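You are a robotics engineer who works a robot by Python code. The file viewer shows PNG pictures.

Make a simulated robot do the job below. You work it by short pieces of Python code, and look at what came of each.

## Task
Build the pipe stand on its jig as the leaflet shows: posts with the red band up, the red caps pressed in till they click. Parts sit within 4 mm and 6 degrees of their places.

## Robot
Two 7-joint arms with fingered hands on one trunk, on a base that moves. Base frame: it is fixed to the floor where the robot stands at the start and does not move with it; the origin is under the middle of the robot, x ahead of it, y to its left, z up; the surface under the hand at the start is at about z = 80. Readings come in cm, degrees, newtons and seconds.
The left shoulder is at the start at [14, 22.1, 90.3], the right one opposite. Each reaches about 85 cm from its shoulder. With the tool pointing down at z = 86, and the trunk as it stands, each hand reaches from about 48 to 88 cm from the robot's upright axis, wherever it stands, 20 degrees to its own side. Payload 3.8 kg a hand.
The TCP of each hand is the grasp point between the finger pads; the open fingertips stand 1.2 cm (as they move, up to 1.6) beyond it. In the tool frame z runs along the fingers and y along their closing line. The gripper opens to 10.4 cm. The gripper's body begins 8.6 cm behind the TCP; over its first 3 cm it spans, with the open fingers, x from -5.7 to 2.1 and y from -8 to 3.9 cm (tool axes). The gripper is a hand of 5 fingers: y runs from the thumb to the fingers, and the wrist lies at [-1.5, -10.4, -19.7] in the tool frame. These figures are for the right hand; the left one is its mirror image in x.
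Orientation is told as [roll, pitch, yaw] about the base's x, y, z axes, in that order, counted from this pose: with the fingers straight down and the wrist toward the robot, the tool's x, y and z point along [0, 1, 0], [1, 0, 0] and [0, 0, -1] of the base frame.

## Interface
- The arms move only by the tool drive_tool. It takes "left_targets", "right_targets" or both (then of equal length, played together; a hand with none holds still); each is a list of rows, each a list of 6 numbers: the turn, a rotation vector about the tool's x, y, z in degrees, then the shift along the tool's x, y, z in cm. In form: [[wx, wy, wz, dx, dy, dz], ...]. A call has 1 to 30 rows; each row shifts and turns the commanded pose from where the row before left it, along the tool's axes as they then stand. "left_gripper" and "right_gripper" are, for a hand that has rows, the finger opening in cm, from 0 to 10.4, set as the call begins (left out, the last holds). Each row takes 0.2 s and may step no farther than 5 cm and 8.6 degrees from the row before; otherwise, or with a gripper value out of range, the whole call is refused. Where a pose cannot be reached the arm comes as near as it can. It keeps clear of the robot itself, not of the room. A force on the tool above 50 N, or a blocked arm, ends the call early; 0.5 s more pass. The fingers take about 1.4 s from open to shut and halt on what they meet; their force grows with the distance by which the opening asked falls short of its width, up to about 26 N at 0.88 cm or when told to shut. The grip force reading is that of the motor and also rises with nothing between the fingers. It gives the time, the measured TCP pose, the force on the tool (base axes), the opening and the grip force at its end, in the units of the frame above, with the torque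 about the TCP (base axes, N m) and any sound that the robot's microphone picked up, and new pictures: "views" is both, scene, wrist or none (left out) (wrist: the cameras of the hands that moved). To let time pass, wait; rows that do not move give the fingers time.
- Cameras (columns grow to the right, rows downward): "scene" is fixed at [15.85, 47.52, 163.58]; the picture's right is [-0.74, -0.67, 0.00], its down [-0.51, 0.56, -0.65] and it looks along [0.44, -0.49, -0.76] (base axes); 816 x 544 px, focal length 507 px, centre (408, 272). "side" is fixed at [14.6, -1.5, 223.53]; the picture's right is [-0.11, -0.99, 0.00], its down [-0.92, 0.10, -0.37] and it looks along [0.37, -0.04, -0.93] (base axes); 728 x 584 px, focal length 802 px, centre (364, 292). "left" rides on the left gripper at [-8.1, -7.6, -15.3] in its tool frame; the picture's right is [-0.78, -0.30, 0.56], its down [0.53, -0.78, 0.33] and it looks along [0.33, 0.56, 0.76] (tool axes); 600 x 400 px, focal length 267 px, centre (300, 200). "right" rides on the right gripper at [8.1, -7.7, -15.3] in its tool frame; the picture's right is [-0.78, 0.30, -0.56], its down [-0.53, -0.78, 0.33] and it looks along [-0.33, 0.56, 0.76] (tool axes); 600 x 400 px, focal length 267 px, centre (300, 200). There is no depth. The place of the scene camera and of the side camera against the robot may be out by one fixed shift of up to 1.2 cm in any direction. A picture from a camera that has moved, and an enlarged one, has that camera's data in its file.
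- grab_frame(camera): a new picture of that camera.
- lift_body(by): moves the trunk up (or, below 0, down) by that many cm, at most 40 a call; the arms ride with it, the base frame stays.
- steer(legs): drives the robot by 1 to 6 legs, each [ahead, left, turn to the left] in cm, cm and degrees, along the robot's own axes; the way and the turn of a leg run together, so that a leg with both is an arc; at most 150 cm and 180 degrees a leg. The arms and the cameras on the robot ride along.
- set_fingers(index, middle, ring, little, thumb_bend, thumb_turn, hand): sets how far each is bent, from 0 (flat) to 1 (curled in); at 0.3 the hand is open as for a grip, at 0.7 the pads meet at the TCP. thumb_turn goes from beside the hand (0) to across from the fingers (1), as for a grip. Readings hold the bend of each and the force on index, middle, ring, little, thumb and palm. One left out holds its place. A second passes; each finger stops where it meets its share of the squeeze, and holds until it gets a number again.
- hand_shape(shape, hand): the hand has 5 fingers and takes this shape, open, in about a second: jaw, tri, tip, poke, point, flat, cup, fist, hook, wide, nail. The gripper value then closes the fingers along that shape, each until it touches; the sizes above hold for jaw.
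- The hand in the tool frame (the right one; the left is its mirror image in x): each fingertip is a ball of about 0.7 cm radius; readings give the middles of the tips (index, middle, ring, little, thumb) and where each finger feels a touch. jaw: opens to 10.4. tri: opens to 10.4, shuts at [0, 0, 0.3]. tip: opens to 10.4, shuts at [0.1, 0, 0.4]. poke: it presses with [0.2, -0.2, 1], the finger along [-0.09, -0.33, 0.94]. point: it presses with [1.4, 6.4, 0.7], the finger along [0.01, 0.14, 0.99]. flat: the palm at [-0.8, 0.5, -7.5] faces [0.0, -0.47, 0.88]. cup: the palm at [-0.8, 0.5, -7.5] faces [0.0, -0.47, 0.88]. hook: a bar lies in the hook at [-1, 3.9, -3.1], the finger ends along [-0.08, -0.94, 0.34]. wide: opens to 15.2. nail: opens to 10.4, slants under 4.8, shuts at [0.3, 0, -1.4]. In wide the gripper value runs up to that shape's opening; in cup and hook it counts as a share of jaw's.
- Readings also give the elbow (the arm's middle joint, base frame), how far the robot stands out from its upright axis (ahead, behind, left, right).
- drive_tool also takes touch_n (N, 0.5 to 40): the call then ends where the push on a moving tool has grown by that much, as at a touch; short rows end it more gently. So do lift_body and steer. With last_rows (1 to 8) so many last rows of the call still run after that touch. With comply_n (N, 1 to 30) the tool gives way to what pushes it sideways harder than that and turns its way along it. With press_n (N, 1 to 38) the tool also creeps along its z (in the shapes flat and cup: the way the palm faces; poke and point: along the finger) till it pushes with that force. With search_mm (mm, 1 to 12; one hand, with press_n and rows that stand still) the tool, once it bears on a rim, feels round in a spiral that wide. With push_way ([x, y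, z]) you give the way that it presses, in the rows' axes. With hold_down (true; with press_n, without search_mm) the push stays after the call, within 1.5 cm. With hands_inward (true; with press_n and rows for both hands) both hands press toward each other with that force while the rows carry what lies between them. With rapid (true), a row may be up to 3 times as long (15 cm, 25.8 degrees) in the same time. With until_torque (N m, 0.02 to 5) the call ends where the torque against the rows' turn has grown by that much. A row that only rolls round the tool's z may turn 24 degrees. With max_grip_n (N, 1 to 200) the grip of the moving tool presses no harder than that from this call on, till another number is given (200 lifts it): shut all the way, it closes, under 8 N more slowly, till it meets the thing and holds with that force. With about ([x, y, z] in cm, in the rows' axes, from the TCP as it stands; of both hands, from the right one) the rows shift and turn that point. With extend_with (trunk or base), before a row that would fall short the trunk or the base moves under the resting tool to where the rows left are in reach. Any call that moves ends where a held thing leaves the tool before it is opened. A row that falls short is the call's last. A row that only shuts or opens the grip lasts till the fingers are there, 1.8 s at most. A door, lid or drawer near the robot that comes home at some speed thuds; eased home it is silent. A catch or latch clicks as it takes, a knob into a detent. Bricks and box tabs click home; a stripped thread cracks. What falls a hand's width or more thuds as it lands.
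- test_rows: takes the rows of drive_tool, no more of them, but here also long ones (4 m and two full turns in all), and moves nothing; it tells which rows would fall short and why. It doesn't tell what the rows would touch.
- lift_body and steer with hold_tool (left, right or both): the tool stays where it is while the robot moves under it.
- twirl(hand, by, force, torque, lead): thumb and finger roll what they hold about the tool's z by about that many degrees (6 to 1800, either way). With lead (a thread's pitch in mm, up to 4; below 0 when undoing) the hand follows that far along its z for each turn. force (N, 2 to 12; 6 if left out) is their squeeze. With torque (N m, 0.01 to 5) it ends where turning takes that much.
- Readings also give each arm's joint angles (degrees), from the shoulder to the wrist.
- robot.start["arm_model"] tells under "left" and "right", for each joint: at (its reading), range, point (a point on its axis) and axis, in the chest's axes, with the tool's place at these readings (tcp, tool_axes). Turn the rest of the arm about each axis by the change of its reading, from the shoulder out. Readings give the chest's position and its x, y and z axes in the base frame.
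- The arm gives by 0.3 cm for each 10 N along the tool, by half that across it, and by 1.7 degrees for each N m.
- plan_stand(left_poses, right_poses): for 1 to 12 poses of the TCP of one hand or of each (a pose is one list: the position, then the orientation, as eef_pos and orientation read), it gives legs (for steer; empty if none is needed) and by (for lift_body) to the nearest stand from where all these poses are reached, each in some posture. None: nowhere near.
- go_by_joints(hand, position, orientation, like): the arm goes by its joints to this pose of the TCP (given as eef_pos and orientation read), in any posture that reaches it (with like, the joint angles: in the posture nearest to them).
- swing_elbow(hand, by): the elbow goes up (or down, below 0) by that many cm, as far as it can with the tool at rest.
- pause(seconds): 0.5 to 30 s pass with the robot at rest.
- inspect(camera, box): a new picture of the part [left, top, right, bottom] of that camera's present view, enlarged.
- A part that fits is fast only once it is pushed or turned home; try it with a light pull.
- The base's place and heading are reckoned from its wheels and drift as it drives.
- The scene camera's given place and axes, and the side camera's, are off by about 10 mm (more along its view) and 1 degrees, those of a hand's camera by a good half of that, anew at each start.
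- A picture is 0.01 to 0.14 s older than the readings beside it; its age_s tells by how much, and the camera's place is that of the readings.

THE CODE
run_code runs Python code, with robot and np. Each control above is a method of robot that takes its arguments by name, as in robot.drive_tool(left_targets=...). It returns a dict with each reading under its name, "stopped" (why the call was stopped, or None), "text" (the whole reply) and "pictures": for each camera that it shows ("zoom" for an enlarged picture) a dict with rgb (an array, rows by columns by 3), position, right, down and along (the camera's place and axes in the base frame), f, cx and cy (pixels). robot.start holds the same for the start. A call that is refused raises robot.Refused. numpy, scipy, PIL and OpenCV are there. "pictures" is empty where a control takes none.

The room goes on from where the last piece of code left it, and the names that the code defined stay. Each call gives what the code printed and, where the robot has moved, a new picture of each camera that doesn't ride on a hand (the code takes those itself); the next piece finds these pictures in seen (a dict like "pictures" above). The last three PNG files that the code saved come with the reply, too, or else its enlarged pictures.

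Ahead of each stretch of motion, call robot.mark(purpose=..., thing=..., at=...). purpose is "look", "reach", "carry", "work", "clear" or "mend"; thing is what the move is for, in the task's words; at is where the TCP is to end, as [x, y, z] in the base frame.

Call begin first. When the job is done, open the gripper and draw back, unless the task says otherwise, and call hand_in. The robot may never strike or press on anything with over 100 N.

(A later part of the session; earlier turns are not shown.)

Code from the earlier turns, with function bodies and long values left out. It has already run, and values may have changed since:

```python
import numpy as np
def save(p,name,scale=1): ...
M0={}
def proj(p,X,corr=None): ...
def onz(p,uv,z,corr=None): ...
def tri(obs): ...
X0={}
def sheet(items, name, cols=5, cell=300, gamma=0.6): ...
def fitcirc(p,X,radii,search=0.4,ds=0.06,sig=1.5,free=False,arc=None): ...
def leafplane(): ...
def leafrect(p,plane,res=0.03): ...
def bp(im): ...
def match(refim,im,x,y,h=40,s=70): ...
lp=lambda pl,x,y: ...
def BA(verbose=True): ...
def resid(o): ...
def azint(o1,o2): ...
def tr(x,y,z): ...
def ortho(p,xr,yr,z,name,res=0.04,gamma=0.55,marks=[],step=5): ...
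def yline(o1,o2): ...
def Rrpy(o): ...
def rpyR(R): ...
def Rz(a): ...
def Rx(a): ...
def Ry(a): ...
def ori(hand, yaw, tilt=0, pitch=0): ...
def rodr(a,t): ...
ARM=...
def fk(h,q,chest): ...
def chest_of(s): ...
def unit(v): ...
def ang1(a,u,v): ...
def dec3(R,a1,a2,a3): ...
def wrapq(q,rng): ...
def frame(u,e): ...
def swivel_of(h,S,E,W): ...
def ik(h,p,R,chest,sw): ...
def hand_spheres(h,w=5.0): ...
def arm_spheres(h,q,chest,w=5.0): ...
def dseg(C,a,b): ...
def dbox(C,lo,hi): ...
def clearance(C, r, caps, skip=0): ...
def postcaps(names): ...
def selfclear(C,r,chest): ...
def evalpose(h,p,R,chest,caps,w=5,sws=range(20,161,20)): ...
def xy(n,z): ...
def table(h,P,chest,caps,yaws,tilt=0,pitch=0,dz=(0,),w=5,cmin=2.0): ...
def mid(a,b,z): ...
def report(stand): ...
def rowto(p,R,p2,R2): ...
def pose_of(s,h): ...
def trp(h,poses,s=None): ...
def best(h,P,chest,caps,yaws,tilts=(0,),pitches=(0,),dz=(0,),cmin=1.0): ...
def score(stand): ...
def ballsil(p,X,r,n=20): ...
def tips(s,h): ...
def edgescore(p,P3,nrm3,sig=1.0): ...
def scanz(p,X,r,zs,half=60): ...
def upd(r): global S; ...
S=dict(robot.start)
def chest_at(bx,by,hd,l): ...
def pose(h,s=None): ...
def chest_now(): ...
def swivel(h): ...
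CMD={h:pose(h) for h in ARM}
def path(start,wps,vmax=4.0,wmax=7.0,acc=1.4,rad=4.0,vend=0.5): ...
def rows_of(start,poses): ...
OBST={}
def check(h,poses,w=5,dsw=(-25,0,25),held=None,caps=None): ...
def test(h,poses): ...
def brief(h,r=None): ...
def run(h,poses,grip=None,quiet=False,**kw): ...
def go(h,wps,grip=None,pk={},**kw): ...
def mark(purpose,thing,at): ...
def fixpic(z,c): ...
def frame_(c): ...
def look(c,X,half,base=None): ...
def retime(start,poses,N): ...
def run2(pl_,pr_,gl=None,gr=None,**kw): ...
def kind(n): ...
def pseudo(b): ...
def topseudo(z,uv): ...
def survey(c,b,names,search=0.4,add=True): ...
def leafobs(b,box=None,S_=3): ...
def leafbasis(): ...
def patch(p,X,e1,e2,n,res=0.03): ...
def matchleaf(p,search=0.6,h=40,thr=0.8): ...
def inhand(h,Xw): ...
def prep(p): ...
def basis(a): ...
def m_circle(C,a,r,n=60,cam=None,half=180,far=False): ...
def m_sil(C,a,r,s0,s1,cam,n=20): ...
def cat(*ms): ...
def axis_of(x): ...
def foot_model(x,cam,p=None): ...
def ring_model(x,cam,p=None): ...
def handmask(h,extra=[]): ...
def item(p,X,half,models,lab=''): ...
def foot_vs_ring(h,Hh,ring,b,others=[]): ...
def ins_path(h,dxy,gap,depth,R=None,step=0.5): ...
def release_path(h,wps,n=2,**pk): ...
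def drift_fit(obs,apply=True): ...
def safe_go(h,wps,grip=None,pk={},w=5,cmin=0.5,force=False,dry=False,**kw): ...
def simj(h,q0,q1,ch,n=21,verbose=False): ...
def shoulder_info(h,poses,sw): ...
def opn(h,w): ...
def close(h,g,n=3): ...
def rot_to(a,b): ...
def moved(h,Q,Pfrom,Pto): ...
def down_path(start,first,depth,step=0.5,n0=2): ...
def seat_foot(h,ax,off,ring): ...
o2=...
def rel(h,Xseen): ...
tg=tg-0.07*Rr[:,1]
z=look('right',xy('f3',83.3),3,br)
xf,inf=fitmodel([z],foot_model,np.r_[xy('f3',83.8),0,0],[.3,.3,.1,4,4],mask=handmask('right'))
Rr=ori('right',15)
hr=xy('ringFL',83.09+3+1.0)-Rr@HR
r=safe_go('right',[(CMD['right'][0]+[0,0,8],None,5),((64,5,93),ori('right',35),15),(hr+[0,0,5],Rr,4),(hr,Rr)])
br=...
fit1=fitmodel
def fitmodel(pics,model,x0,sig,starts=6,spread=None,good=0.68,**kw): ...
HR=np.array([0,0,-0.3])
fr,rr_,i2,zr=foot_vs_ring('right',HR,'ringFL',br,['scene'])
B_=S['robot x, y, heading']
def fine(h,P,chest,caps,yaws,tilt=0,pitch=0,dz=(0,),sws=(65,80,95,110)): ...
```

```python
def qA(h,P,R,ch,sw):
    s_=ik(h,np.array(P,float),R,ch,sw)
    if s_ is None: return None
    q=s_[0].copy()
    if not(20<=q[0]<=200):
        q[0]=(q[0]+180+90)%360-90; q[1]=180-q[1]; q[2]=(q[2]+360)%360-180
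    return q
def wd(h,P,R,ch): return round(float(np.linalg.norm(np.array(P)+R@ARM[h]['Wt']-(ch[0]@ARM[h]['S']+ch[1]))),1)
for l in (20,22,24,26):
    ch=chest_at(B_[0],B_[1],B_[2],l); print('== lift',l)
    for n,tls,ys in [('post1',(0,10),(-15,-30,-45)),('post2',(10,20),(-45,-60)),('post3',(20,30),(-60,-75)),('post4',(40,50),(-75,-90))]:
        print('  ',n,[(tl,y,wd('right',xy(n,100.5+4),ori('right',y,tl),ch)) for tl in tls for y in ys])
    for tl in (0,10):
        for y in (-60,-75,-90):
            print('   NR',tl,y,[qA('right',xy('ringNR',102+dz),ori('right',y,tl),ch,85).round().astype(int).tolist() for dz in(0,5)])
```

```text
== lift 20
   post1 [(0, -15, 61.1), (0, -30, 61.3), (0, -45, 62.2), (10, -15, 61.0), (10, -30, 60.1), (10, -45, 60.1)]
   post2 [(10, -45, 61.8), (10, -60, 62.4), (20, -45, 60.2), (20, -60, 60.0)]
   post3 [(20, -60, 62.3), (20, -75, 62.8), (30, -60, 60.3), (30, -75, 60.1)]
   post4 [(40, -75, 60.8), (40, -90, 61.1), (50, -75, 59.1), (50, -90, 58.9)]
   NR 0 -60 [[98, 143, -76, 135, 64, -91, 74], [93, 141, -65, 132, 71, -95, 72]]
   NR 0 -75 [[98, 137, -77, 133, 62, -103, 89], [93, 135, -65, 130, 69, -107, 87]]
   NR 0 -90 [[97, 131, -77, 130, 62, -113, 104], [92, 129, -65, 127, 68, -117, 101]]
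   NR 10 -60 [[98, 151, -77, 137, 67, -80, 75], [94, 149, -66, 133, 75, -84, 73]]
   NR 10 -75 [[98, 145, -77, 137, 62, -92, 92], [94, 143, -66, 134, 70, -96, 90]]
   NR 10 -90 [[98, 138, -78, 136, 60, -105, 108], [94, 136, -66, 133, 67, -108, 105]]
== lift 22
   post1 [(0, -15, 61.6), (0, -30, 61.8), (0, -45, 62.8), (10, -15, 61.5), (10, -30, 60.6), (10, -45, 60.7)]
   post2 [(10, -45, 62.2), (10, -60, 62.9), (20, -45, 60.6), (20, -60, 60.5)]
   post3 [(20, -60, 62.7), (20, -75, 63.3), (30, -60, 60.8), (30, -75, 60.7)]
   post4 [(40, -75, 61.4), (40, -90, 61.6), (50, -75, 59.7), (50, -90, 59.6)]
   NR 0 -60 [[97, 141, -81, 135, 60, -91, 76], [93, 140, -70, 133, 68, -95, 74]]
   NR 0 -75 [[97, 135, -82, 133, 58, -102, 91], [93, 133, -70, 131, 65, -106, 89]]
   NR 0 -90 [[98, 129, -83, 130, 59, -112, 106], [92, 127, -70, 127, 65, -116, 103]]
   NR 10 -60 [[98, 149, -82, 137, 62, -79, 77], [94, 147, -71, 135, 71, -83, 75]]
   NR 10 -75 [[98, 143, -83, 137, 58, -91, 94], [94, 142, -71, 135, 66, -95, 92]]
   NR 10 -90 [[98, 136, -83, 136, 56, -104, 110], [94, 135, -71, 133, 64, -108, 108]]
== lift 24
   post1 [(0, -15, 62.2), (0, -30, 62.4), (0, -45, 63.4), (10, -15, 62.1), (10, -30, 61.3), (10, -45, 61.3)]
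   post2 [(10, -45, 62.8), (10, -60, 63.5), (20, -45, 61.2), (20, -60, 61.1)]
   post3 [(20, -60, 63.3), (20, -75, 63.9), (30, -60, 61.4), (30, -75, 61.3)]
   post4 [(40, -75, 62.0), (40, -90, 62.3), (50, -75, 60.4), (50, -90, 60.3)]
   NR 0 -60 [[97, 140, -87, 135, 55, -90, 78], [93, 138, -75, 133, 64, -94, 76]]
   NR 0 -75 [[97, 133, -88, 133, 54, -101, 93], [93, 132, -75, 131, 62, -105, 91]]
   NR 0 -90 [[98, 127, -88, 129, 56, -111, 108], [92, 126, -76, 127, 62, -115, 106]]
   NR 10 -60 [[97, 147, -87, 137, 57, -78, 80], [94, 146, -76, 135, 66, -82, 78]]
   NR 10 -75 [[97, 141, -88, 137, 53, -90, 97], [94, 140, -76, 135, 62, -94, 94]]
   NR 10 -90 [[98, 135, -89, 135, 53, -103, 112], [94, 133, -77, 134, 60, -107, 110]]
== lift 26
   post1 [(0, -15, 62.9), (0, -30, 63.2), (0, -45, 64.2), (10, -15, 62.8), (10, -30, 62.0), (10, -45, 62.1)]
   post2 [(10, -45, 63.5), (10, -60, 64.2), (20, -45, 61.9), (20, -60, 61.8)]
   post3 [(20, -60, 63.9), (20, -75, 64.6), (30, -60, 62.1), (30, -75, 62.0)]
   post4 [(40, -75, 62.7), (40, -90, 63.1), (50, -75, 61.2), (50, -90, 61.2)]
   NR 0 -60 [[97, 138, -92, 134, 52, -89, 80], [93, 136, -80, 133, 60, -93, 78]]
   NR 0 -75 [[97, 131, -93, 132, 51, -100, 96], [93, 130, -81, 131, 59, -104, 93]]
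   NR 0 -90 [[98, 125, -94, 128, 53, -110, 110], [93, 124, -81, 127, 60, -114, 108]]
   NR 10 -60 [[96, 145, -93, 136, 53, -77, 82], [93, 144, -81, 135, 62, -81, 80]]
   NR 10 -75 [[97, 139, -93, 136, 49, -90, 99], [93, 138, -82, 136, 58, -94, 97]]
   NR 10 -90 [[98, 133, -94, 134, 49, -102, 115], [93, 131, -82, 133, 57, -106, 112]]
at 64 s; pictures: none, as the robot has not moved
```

```python
print('band',scanz(M0['scene'],X0['post2'],1.4,np.arange(99.5,102,0.02)))
Rr=ori('right',-25,5); tg=xy('post1',100.7)-0.08*Rr[:,1]
mark('reach','post',tg)
r=safe_go('right',[(CMD['right'][0]+[0,0,8],None,4),((72,-31,100),ori('right',-8,3))],4.4)
p0={h:pose(h) for h in ARM}
r=upd(robot.lift_body(by=5))
for h in ARM: CMD[h]=pose(h); brief(h,r); print(pose(h)[0]-p0[h][0])
print(S['chest position'],S['chest axes'])
r=safe_go('right',[(tg+[-5,2.5,4.8],Rr,3),(tg+[0,0,3.4],Rr)],dry=True)
```

```text
band [(101.56, 13.0), (100.76, 12.6), (101.96, 11.0), (101.7, 3.3)]
8 sw70 (7.0, 'leaflet', 'sph2', 'row0') jm(24, 1) | sw95 (7.0, 'leaflet', 'sph2', 'row0') jm(24, 1) | sw120 (7.0, 'leaflet', 'sph2', 'row0') jm(23, 7) 
   every row is in reach
t66.3 right p [ 72.01 -31.03  99.86] rpy [ 3.   0.  -7.9] err [ 0.01 -0.03 -0.14] [ 0.  -0.   0.1] F [0.2, -1.0, 0.9] w 4.38 g 0.0 ff [0.0, 0.1, 0.0, 0.0, 0.1, 0.0] sw 81 elb [36.13, -51.01, 110.18] lift -17.6
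   > right joints allow a turn about the tool's z of: [120.0, -130.0]
t67.5 left p [ 28.66  45.49 104.74] rpy [ 0.  -0.1 29.8] err [0. 0. 0.] [0. 0. 0.] F [-0.6, -0.5, 0.3] w 5.44 g 0.1 ff [0.0, 0.0, 0.0, 0.0, 0.0, 0.0] sw 94 elb [-13.65, 38.46, 120.07] lift -22.5
[ 0.12 -0.25  4.9 ]
t67.5 right p [ 72.17 -31.03 104.91] rpy [ 3.   0.1 -7.8] err [0. 0. 0.] [0. 0. 0.] F [-0.2, 0.6, -0.2] w 4.38 g 0.0 ff [0.0, 0.1, 0.0, 0.1, 0.0, 0.1] sw 81 elb [36.0, -50.95, 115.31] lift -22.5
[0.16 0.   5.05]
[8.22, -7.21, 114.9] [[0.8968, 0.418, -0.1447], [-0.4225, 0.9064, 0.0001], [0.1312, 0.061, 0.9895]]
8 sw55 (4.3, 'leaflet', 'sph0', 'row5') jm(20, 0) | sw80 (4.3, 'leaflet', 'sph0', 'row5') jm(36, 0) | sw105 (4.3, 'leaflet', 'sph0', 'row5') jm(20, 6) 
   every row is in reach
NOT RUN
at 67 s; pictures: scene, side
```

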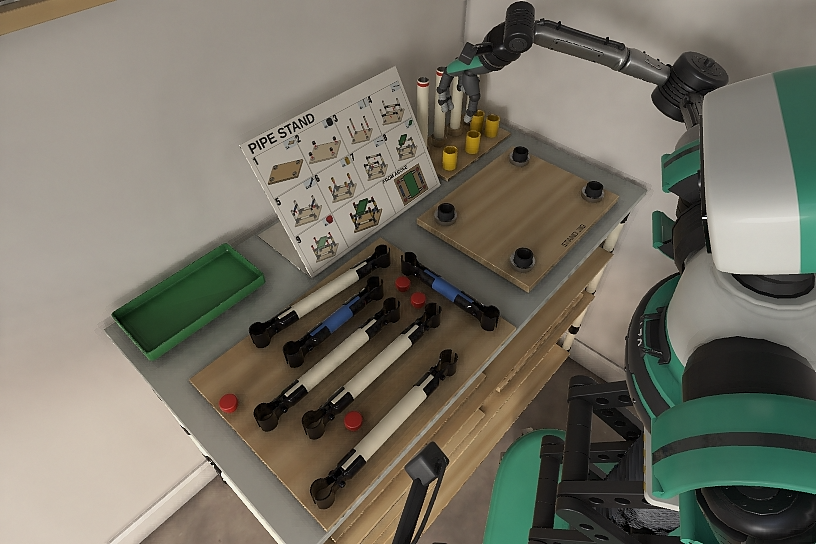

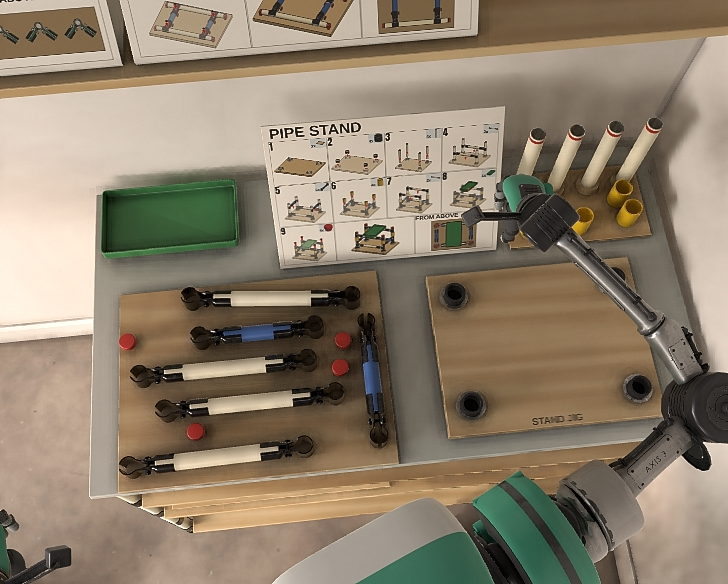

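```python
def chest_at(bx,by,hd,l):
    th=np.interp(l,[0,15,20,30,40],[27.6,11.9,8.3,3,0.3]); t=np.array([-2.9+28.8*np.sin(np.radians(th)),0,66.5+l+28.8*np.cos(np.radians(th))])
    return Rz(hd)@Ry(th),Rz(hd)@t+np.array([bx,by,0])
CN=['FL','FR','NL','NR']
def foottop(x,cam,p=None): return cat(m_circle(x[:3],[0,0,1],1.89),m_circle(x[:3],[0,0,1],1.535),m_sil(x[:3],[0,0,1],1.9,-1.4,-0.2,cam,8))
for k in CN:
    ps=[look(c,xy('ring'+k,84.3),3.3) for c in (['scene','side'] if k!='FR' else ['scene'])]
    x,inf=fitmodel(ps,foottop,xy('ring'+k,84.88),[.1,.1,.1 if len(ps)>1 else .01]); X0['foot'+k]=x; print(k,x,x-X0['ring'+k],inf)
def post_top(x,cam,p=None):
    C=x[:3]; a=axis_of(x[3:5])
    return cat(m_circle(C,a,1.28,40,cam,70),m_circle(C,a,1.17,30,cam,80,far=True),m_circle(C-0.3*a,a,1.405,30,cam,70),m_circle(C-1.1*a,a,1.405,30,cam,70),m_sil(C,a,1.4,-5,-0.4,cam,14))
def post_model(x,cam,p=None):
    C=x[:3]; a=axis_of(x[3:5])
    return cat(m_circle(C-0.3*a,a,1.405,20,cam,70),m_circle(C-1.1*a,a,1.405,20,cam,70),m_sil(C,a,1.4,-20.6,-0.4,cam,50),m_circle(C-20.88*a,a,1.39,24,cam,70))
r=safe_go('right',[(tg+[-5,2.5,4.6],Rr,3),(tg+[0,0,3.2],Rr)])
br=frame_('right'); z=look('right',X0['post1']-[0,0,1.5],3.5,br)
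x,inf=fitmodel([z],post_top,np.r_[X0['post1'],0,0],[.2,.2,.1,.3,.3],mask=handmask('right')); print(x,inf,x[:3]-X0['post1'])
sheet([item(z,X0['post1']-[0,0,1.5],3.5,[(post_top,x)])],'a.png',cols=1,cell=600); save(br,'b.png',1.5)
```

```text
FL [ 68.36 -24.15  84.9 ] [ 0.01 -0.05  1.81] {'inl': 0.88, 'sd': array([0.  , 0.  , 0.01])}
FR [ 68.23 -54.2   84.88] [ 0.01 -0.07  1.79] {'inl': 0.85, 'sd': array([0.01, 0.01, 0.01])}
NL [ 47.3  -23.96  84.89] [-0.02  0.05  1.8 ] {'inl': 0.82, 'sd': array([0.  , 0.  , 0.01])}
NR [ 47.19 -54.01  84.89] [-0.01  0.04  1.8 ] {'inl': 0.88, 'sd': array([0., 0., 0.])}
8 sw55 (4.2, 'leaflet', 'sph0', 'row4') jm(20, 0) | sw80 (4.2, 'leaflet', 'sph0', 'row4') jm(36, 0) | sw105 (4.2, 'leaflet', 'sph0', 'row4') jm(20, 6) 
   every row is in reach
t69.4 right p [ 89.48 -40.27 103.93] rpy [  5.4   0.2 -25. ] err [-0.21  0.04  0.03] [ 0.45  0.01 -0.  ] F [0.9, 0.1, -0.5] w 4.38 g 0.1 ff [0.1, 0.0, 0.0, 0.0, 0.0, 0.1] sw 63 elb [46.81, -39.28, 114.86] lift -22.3
   > right joints allow a turn about the tool's z of: [30.0, -40.0]
[ 89.71 -40.35 102.09  -0.83   2.02] {'inl': 0.96, 'sd': array([0.01, 0.01, 0.03, 0.15, 0.24])} [-0.05 -0.01  0.23]
at 69 s; pictures: scene, side, a.png, b.png
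```

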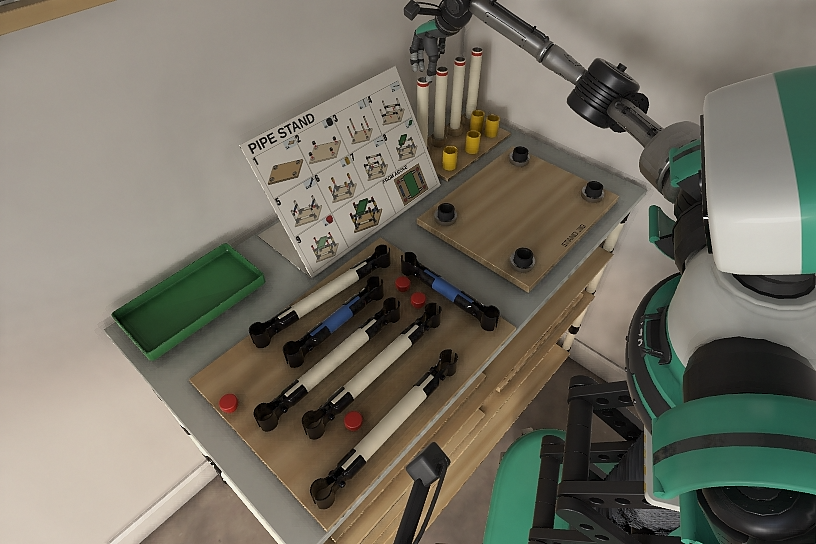

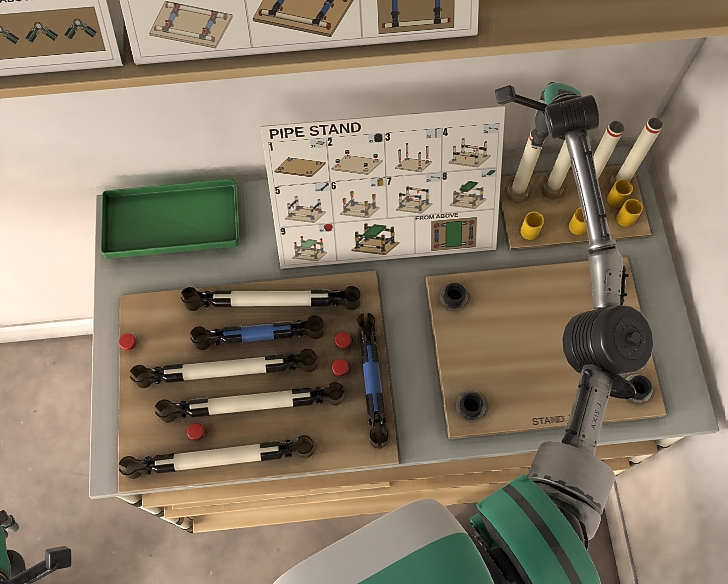

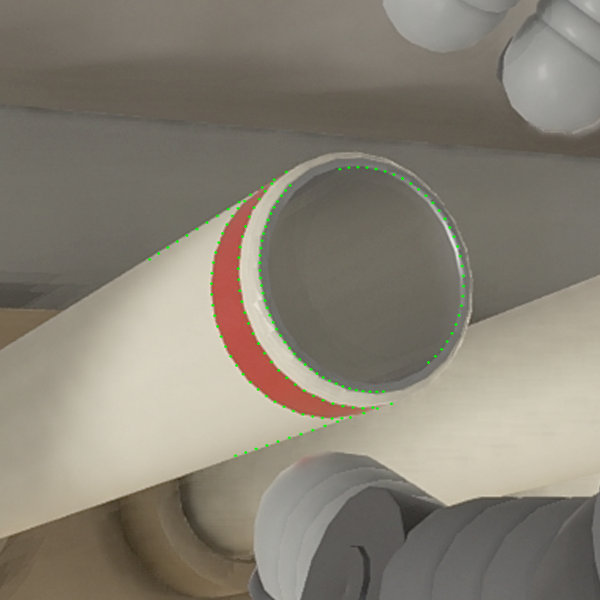

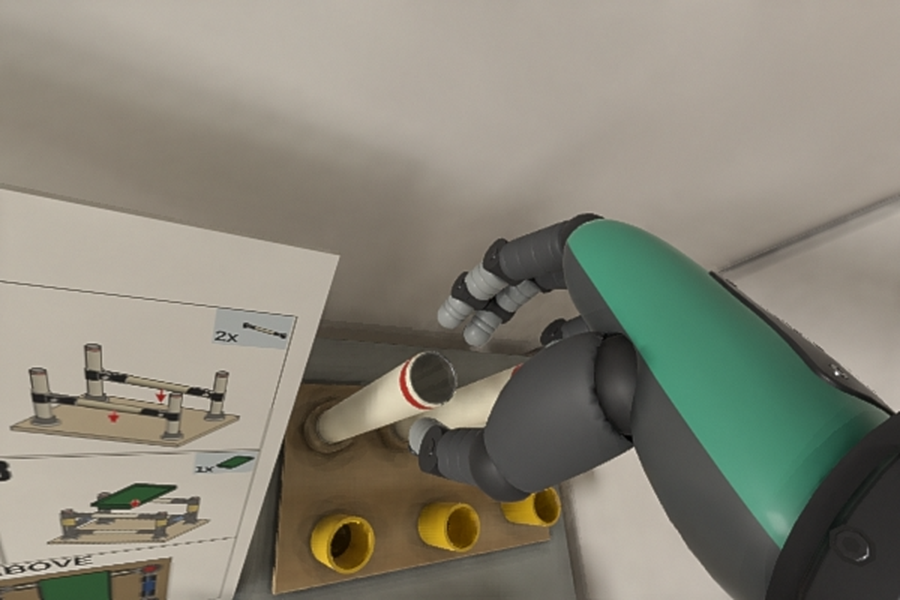

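```python
Xs=onz(z,proj(z,x[:3]),101.86); print(Xs)
tg=rel('right',Xs)-[0,0,1.2]-0.08*Rr[:,1]; print(tg)
r=go('right',[(tg,Rr)]); close('right',16)
def shifted(z,d): z=dict(z); z['position']=np.array(z['position'])+d; return z
def post_pics(h,x,cams,half=12.5):
    c=x[:3]-10.5*axis_of(x[3:5]); return [look(k,c,half if k in('scene','side') else 9) for k in cams]
x0=np.r_[X0['post1'],0,0]; ps=post_pics('right',x0,['right','scene','side'])
x,inf=fitmodel(ps,post_model,x0,[.2,.2,.1,1,1],mask=handmask('right'),good=0.5); print(x,inf)
sheet([item(p,x[:3]-[0,0,10.5 if p['cam']!='right' else 8],12 if p['cam']!='right' else 9,[(post_model,x)]) for p in ps],'a.png',cols=3,cell=550)
```

```text
[ 89.77 -40.47 101.86]
[ 89.91 -40.47 100.63]
t70.3 right p [ 89.74 -40.59 100.61] rpy [  5.3   0.  -25. ] err [-0.17 -0.12 -0.02] [ 0.27 -0.13 -0.  ] F [-0.3, 0.1, -0.4] w 4.38 g 0.0 ff [0.1, 0.0, 0.1, 0.1, 0.0, 0.0] sw 65 elb [46.78, -40.03, 113.06] lift -22.3
   > right joints allow a turn about the tool's z of: [30.0, -40.0]
t73.5 right p [ 89.76 -40.58 100.63] rpy [  5.3  -0.1 -25. ] err [-0.15 -0.11  0.  ] [ 0.23 -0.22  0.  ] F [-0.1, 0.1, 0.1] w 1.92 g 16.5 ff [7.2, 7.4, 0.0, 0.0, 15.3, 0.1] sw 65 elb [46.78, -40.03, 113.06] lift -22.3
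   > right joints allow a turn about the tool's z of: [30.0, -40.0]
[ 89.82 -40.45 101.83   0.06  -0.19] {'inl': 0.43, 'sd': array([0.01, 0.01, 0.01, 0.03, 0.02])}
at 74 s; pictures: scene, side, a.png
```

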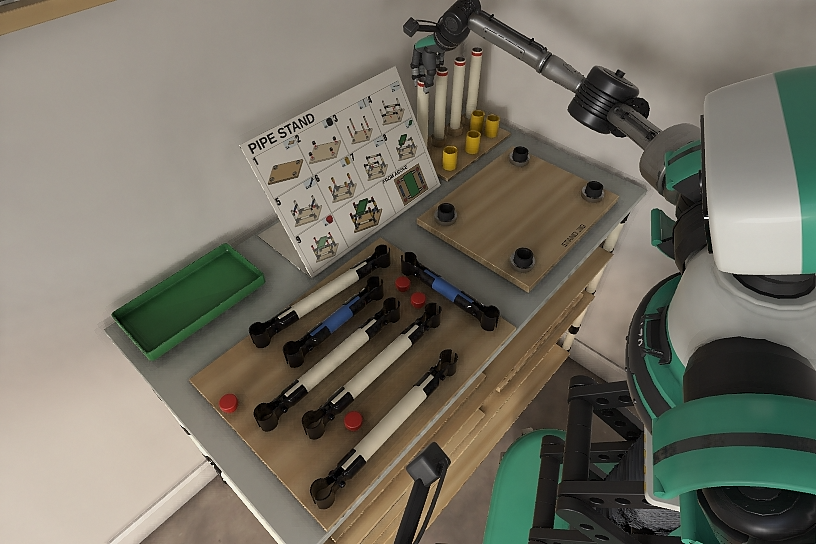

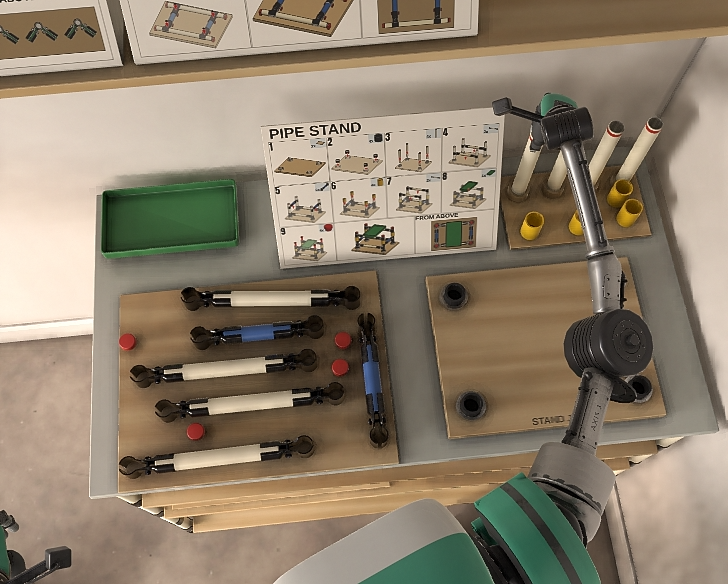

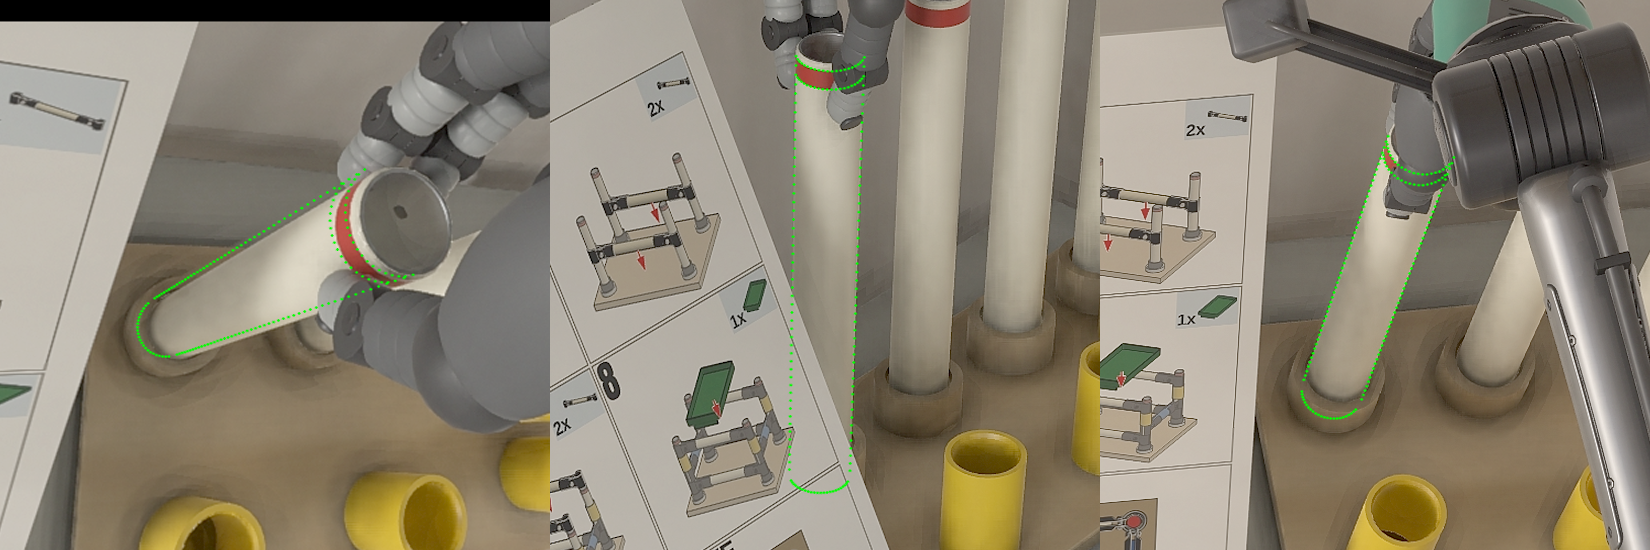

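```python
def held_post_check(h,poses,Hb,Ht,obst):
    worst=(99,)
    for i,(p,R) in enumerate(poses):
        C=p+(np.linspace(0,1,22)[:,None]*(Ht-Hb)+Hb)@R.T
        for n,(X,r,top) in obst.items():
            dh=np.linalg.norm(C[:,:2]-X[:2],axis=1)-r-1.4; dv=C[:,2]-top; d=np.where((dh>0)&(dv>0),np.hypot(dh,dv),np.maximum(dh,dv)).min()
            if d<worst[0]: worst=(round(float(d),1),n,i)
    return worst
def lowobst(): 
    o={n:(X0[n],1.8,85.8) for n in['y1','y2','y3','y4']}; o.update({k:(X0['foot'+k],1.9,103.4 if 'P'+k in OBST else 84.9) for k in CN}); return o
p,R=pose('right'); Ht=R.T@(np.r_[p[:2]+[0.0,0.0],101.86]-p+0.08*R[:,1]+np.r_[0,0,0]); Hb=Ht+R.T@np.array([0,0,-21.]); print(Ht,Hb)
R2=ori('right',-72,5); hr=X0['footNR']+[0,0,1.0]-R2@Hb; c0=CMD['right'][0]
wps=[(c0+[0,0,4.0],None,1.2),(c0+[-4.5,-0.5,7],Rr,2),((62,-49,107.8),ori('right',-55,5),12),(hr+[0.8,0,1.8],R2,1.5),(hr,R2)]
pp=path(CMD['right'],wps,vmax=3.5); print(held_post_check('right',pp,Hb,Ht,lowobst())); print([np.round(q[0]-c0,2).tolist() for q in pp[:5]])
mark('carry','post',hr)
r=safe_go('right',wps,pk=dict(vmax=3.5)); print(S['right_joint angles'])
```

```text
[ 0.11  0.08 -1.22] [-1.83  0.05 19.69]
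(1.0, 'NR', 16)
[[0.0, 0.0, 1.24], [-0.19, -0.02, 3.75], [-2.76, -0.31, 5.84], [-5.82, -0.96, 6.98], [-9.01, -2.05, 7.03]]
17 sw40 (4.1, 'leaflet', 'sph4', 'row0') jm(-16, 14) | sw65 (4.1, 'leaflet', 'sph4', 'row0') jm(0, 14) | sw90 (4.1, 'leaflet', 'sph4', 'row0') jm(3, 16) 
   every row is in reach
t77.4 right p [ 47.28 -53.73 105.62] rpy [  5.1   0.  -72.2] err [ 0.01  0.21 -0.04] [ 0.03 -0.1  -0.2 ] F [0.5, -0.3, -1.0] w 1.89 g 15.9 ff [7.2, 7.9, 0.1, 0.0, 14.4, 0.0] sw 84 elb [10.51, -52.74, 115.91] lift -22.3
   > right joints allow a turn about the tool's z of: [120.0, -240.0]
[98.1, 141.6, -68.5, 134.4, 67.7, -99.3, 85.6]
at 77 s; pictures: scene, side
```

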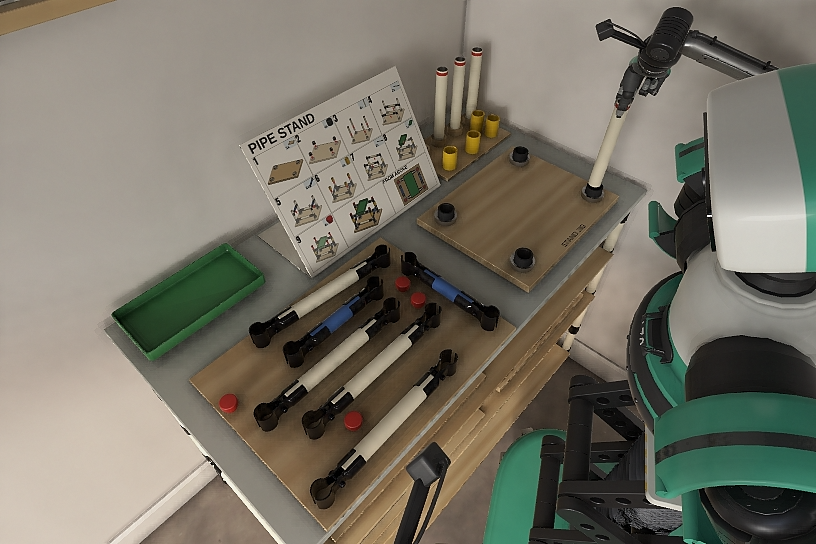

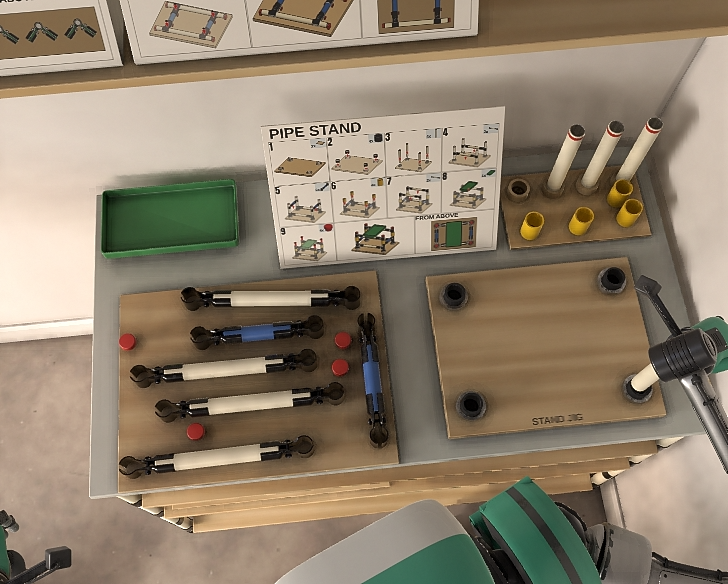

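```python
def cyl_occ(C0,C1,r):
    return [(C0+(C1-C0)*t,r) for t in np.linspace(0,1,max(3,int(np.linalg.norm(C1-C0)/0.7)))]
def armmask(h,extra=[],tol=0.3):
    C,r=arm_spheres(h,S[h+'_joint angles'],chest_now()); hm=handmask(h,extra)
    def m(p,P,t):
        ok=hm(p,P,t); d=P-t; L=np.linalg.norm(d,axis=1); d/=L[:,None]
        if p['cam']!=h:
            for c,rr in zip(C[11:],r[11:]):
                s=d@(c-t); ok&=~((np.linalg.norm(np.cross(d,c-t),axis=1)<rr)&(s<L-1))
        return ok
    return m
def footring(k):
    d=X0['ring'+k]-X0['foot'+k]
    return lambda x,cam,p=None: cat(foottop(x,cam),m_circle(x[:3]+d,[0,0,1],2.6,40,cam,110))
def post_vs_foot(h,k,Hb,Ht,cams=('scene','side')):
    p,R=pose(h); B=p+R@Hb; T=p+R@Ht; a=unit(T-B); F=X0['foot'+k]; c=F+[0,0,0.8]; b=frame_(h)
    zh=look(h,c,4.5,b); occ=cyl_occ(B+a,T,1.5)
    xf,inf=fitmodel([zh],footring(k),F,[.2,.2,.02],mask=handmask(h,occ),good=0.5); d=F-xf; print('hand cam shift',d,inf['inl'])
    ps=[shifted(zh,d),shifted(look(h,T-[0,0,3],4,b),d)]+[look(q,c,4.5) for q in cams]+[look(q,T-[0,0,3.5],5) for q in cams[:1]]
    x0=np.r_[T+d,np.degrees(np.arctan(a[:2]/a[2]))]
    def mb(x,cam,p=None):   # parameters: lower end and lean
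        a=axis_of(x[3:5]); return post_model(np.r_[x[:3]+21*a,x[3:5]],cam)
    x0[:3]=B+d
    x,inf=fitmodel(ps,mb,x0,[.4,.4,.2,1.5,1.5],mask=armmask(h),searches=(0.8,0.5,0.3,0.2,0.1,0.06),good=0.25,starts=4)
    print('post bottom-foot',x[:3]-F,'lean',x[3:],inf)
    sheet([item(q,c if i in(0,2,3) and i<2+len(cams) else T-[0,0,2.5],3.8,[(mb,x)]+([(footring(k),F)] if i!=1 else []),q['cam']) for i,q in enumerate(ps)],'a.png',cols=len(ps) if len(ps)<5 else 3,cell=420)
    return x,d
x,d=post_vs_foot('right','NR',Hb,Ht)
```

```text
hand cam shift [ 0.16 -0.08  0.  ] 0.51
post bottom-foot [0.2  0.57 0.87] lean [-0.34 -1.07] {'inl': 0.49, 'sd': array([0.  , 0.  , 0.01, 0.01, 0.02])}
at 77 s; pictures: a.png
```

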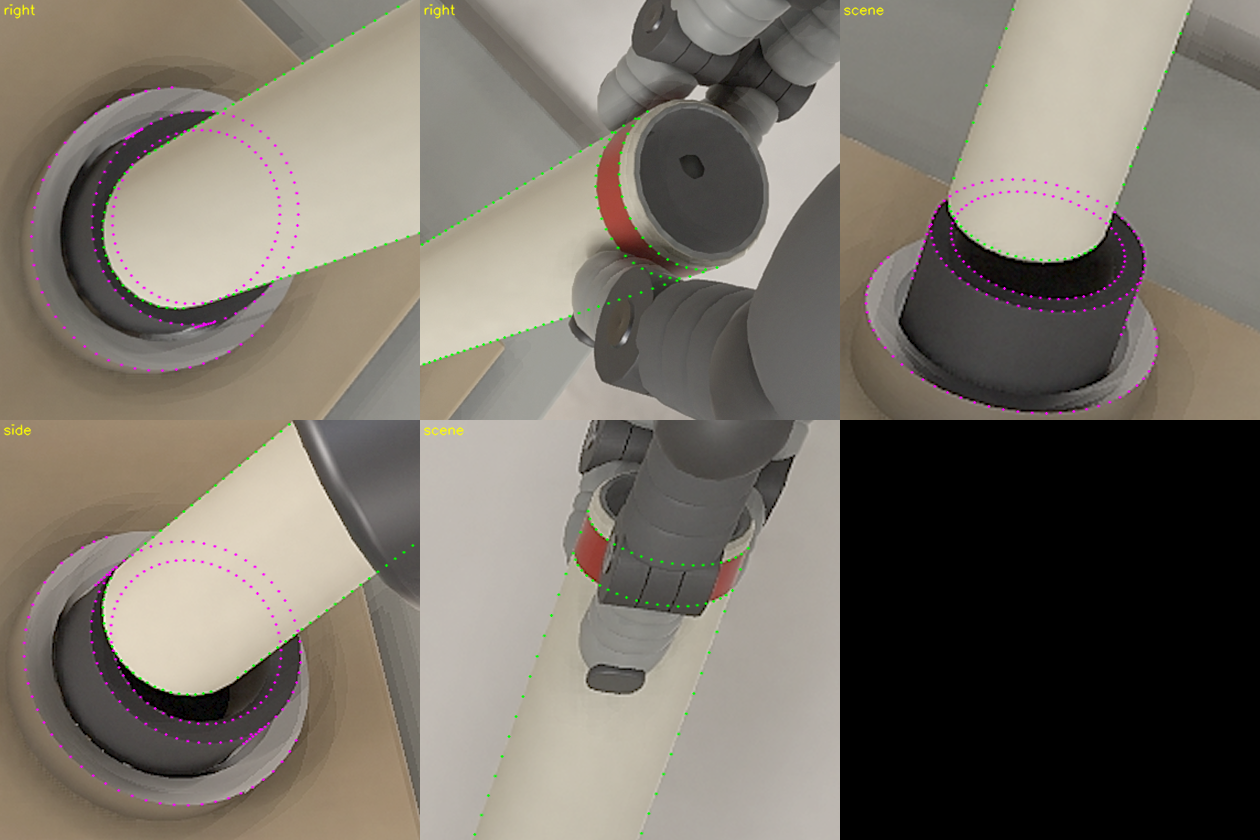

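```python
def seat_post(h,k,x,depth=3.3,tn=7):
    F=X0['foot'+k]; pp=down_path(CMD[h],moved(h,rot_to(axis_of(x[3:]),[0,0,1]),x[:3],F+[0,0,0.35]),depth+0.35,step=0.45,n0=3)
    z0=pp[2][0][2]; mark('carry','post',pp[-1][0]); r=run(h,pp,touch_n=tn); print('end below the foot top by',round(z0-0.35-pose(h)[0][2],2)); return r
r=seat_post('right','NR',x)
```

```text
t80.5 right p [ 47.1  -53.99 102.17] rpy [  4.5  -0.8 -72.3] err [0. 0. 0.] [0. 0. 0.] F [0.0, -0.1, 0.6] w 2.0 g 16.5 ff [8.4, 9.0, 0.0, 0.0, 16.1, 0.0] sw 87 elb [9.48, -52.27, 115.77] lift -22.5
   STOPPED: stopped in row 12 (right hand): the force on the tool changed by as much as was asked; the commanded pose now lies on the row's line, as far along as the tool got
   > right joints allow a turn about the tool's z of: [90.0, -10.0]
   > stopped in row 12 (right hand): the force on the tool changed by as much as was asked; the commanded pose now lies on the row's line, as far along as the tool got
end below the foot top by 2.63
at 80 s; pictures: scene, side
```

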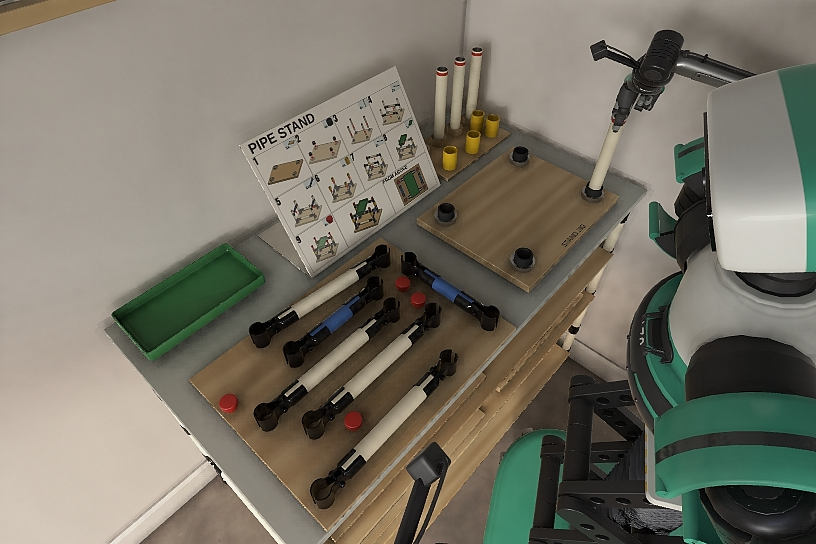

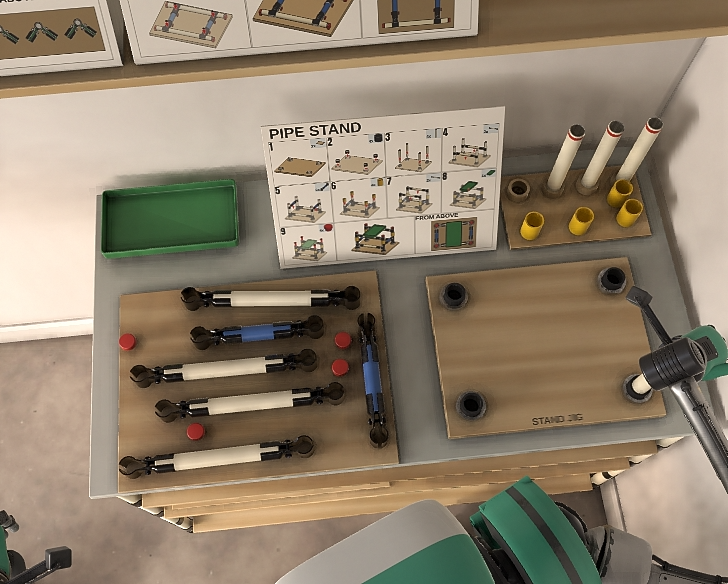

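```python
def addpost(k): OBST['P'+k]=(np.r_[X0['foot'+k][:2],82],np.r_[X0['foot'+k][:2],102.3],1.6)
def rack(ns):
    for n in['post1','post2','post3','post4']: OBST.pop(n,None)
    for n in ns: OBST[n]=(np.r_[X0[n][:2],82],np.r_[X0[n][:2],100.8],1.5)
def see_post(h,n):
    b=frame_(h); z=look(h,X0[n]-[0,0,1.5],3.5,b)
    x,inf=fitmodel([z],post_top,np.r_[X0[n],0,0],[.2,.2,.1,.3,.3],mask=handmask(h)); Xs=onz(z,proj(z,x[:3]),X0[n][2]); print(x,inf['inl'],'off',Xs-X0[n])
    sheet([item(z,X0[n]-[0,0,1.5],3.5,[(post_top,x)])],'a.png',cols=1,cell=450); return Xs,inf['inl']
mark('clear','post',CMD['right'][0]+[0,0,5]); opn('right',4.4)
rack(['post3','post4'])
Rr=ori('right',-55,25); tg=xy('post2',100.6)-0.08*Rr[:,1]; c0=CMD['right'][0]
wps=[(c0+[0,0,5.5],None,2),((68,-50,108),ori('right',-60,15),10),(tg+[-5,0.7,5],Rr,3),(tg+[0,0,3.2],Rr)]
addpost('NR'); pp=path(CMD['right'],wps); print(check('right',pp[2:],w=4.4))
mark('reach','post',tg)
r=safe_go('right',wps)
if r: Xs,q=see_post('right','post2')
```

```text
t82.8 right p [ 47.15 -53.92 102.03] rpy [  4.5  -0.8 -72.3] err [ 0.05  0.07 -0.14] [0. 0. 0.] F [-0.2, -0.2, -0.6] w 4.52 g 0.1 ff [0.0, 0.1, 0.0, 0.0, 0.1, 0.1] sw 87 elb [9.48, -52.27, 115.77] lift -22.5
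   > right joints allow a turn about the tool's z of: [90.0, -10.0]
sw62 (1.4, 'post3', 'sph2', 'row12') jm(-2, 0) | sw87 (1.4, 'post3', 'sph2', 'row12') jm(9, 0) | sw112 (1.4, 'post3', 'sph2', 'row12') jm(-3, 0)
15 sw62 (0.8, 'PNR', 'sph4', 'row0') jm(-2, 1) | sw87 (0.8, 'PNR', 'sph4', 'row0') jm(4, 0) | sw112 (0.8, 'PNR', 'sph4', 'row0') jm(-7, 1) 
   every row is in reach
t86.4 right p [ 89.62 -47.07 103.82] rpy [ 25.   -0.2 -54.8] err [-0.08  0.21  0.02] [-0.16 -0.12  0.2 ] F [-0.1, 0.2, 0.2] w 4.52 g 0.0 ff [0.0, 0.1, 0.0, 0.0, 0.0, 0.0] sw 73 elb [43.27, -44.69, 114.46] lift -22.5
   > right joints allow a turn about the tool's z of: [30.0, -70.0]
[ 89.65 -47.47 101.95  -0.73   1.45] 0.91 off [-0.07 -0.16  0.  ]
at 86 s; pictures: scene, side, a.png
```

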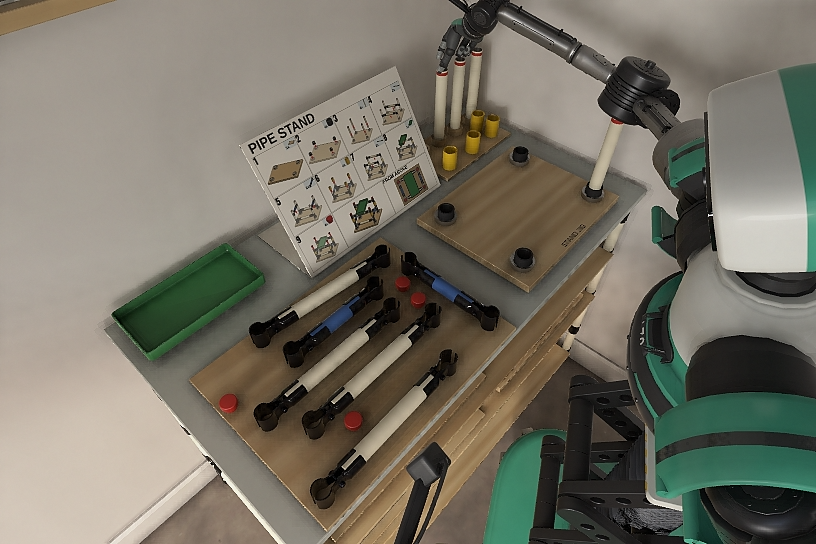

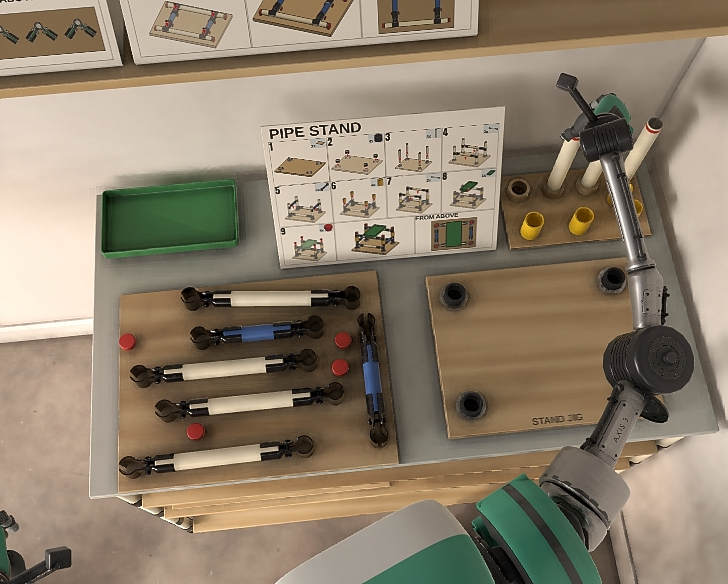

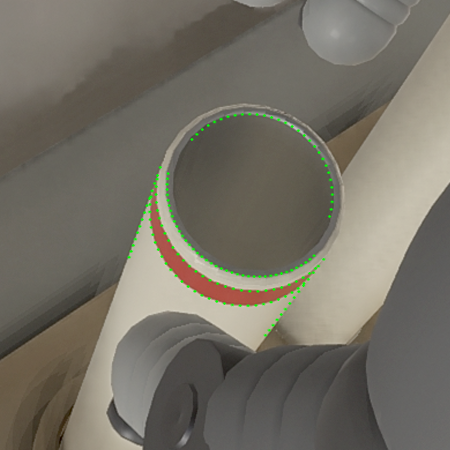

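```python
GP=np.array([0,0.08,0.37])
def grab_post(h,Xs,R,below=1.6,g=16):
    tg=rel(h,Xs)-[0,0,below]-R@GP; go(h,[(tg,R)]); close(h,g)
    p,Rm=pose(h); Ht=GP+Rm.T@np.array([0,0,below]); return Ht,Ht+Rm.T@np.array([0,0,-21.])
Ht,Hb=grab_post('right',Xs,Rr)
R2=ori('right',55,25); hr=X0['footNL']+[0,0,1.0]-R2@Hb; c0=CMD['right'][0]
wps=[(c0+[0,0,4.0],None,1.2),(c0+[-4.5,0.8,7],Rr,2),((66,-35,108),ori('right',0,25),10),(hr+[1.2,-0.3,1.8],R2,1.5),(hr,R2)]
pp=path(CMD['right'],wps,vmax=3.5); print(held_post_check('right',pp,Hb,Ht,lowobst())); print(shoulder_info('right',pp,80))
mark('carry','post',hr)
r=safe_go('right',wps,pk=dict(vmax=3.5)); print(S['right_joint angles'])
if r: x,d=post_vs_foot('right','NL',Hb,Ht)
```

```text
t87.5 right p [ 89.54 -47.7  100.4 ] rpy [ 25.   -0.1 -54.8] err [-0.03  0.04 -0.18] [-0.08 -0.06  0.2 ] F [-0.4, 0.2, 0.0] w 4.52 g 0.1 ff [0.1, 0.0, 0.0, 0.1, 0.1, 0.1] sw 77 elb [43.06, -44.74, 114.05] lift -22.5
   > right joints allow a turn about the tool's z of: [30.0, -70.0]
t90.3 right p [ 89.56 -47.67 100.38] rpy [ 24.9   0.  -54.8] err [-0.01  0.07 -0.2 ] [-0.06  0.08  0.2 ] F [-0.1, 0.0, -0.3] w 2.21 g 11.6 ff [5.8, 5.3, 0.0, 0.1, 10.0, 0.0] sw 77 elb [43.06, -44.74, 114.05] lift -22.5
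   > right joints allow a turn about the tool's z of: [30.0, -70.0]
(1.0, 'NL', 20)
[(95, 72), (102, 72), (109, 78), (121, 84), (189, 88), (264, 85), (-86, 81), (-83, 77), (-82, 74), (-81, 71), (-80, 69), (-80, 67), (-79, 66), (-79, 65), (-78, 64), (-78, 63), (-77, 63), (-77, 64), (-76, 64), (-74, 63), (-73, 62)]
21 sw52 (-0.2, 'post3', 'sph7', 'row0') jm(15, 20) | sw77 (-0.2, 'post3', 'sph7', 'row0') jm(15, 20) | sw102 (-0.2, 'post3', 'sph7', 'row0') jm(15, 20) 
   every row is in reach
t94.9 right p [ 47.34 -24.09 105.46] rpy [25.   0.2 55.1] err [-0.07  0.05 -0.16] [-0.16  0.11  0.1 ] F [-0.6, 0.1, -0.9] w 2.05 g 16.0 ff [8.2, 7.1, 0.0, 0.1, 14.6, 0.0] sw 82 elb [22.33, -54.6, 114.37] lift -22.5
   > right joints allow a turn about the tool's z of: [100.0, -100.0]
[102.0, 118.4, -76.5, 129.3, 131.3, -74.1, -10.3]
hand cam shift [0.06 0.18 0.  ] 0.4
post bottom-foot [-0.86 -0.04  0.95] lean [ 2.44 -0.03] {'inl': 0.54, 'sd': array([0.  , 0.  , 0.01, 0.01, 0.01])}
at 95 s; pictures: scene, side, a.png
```

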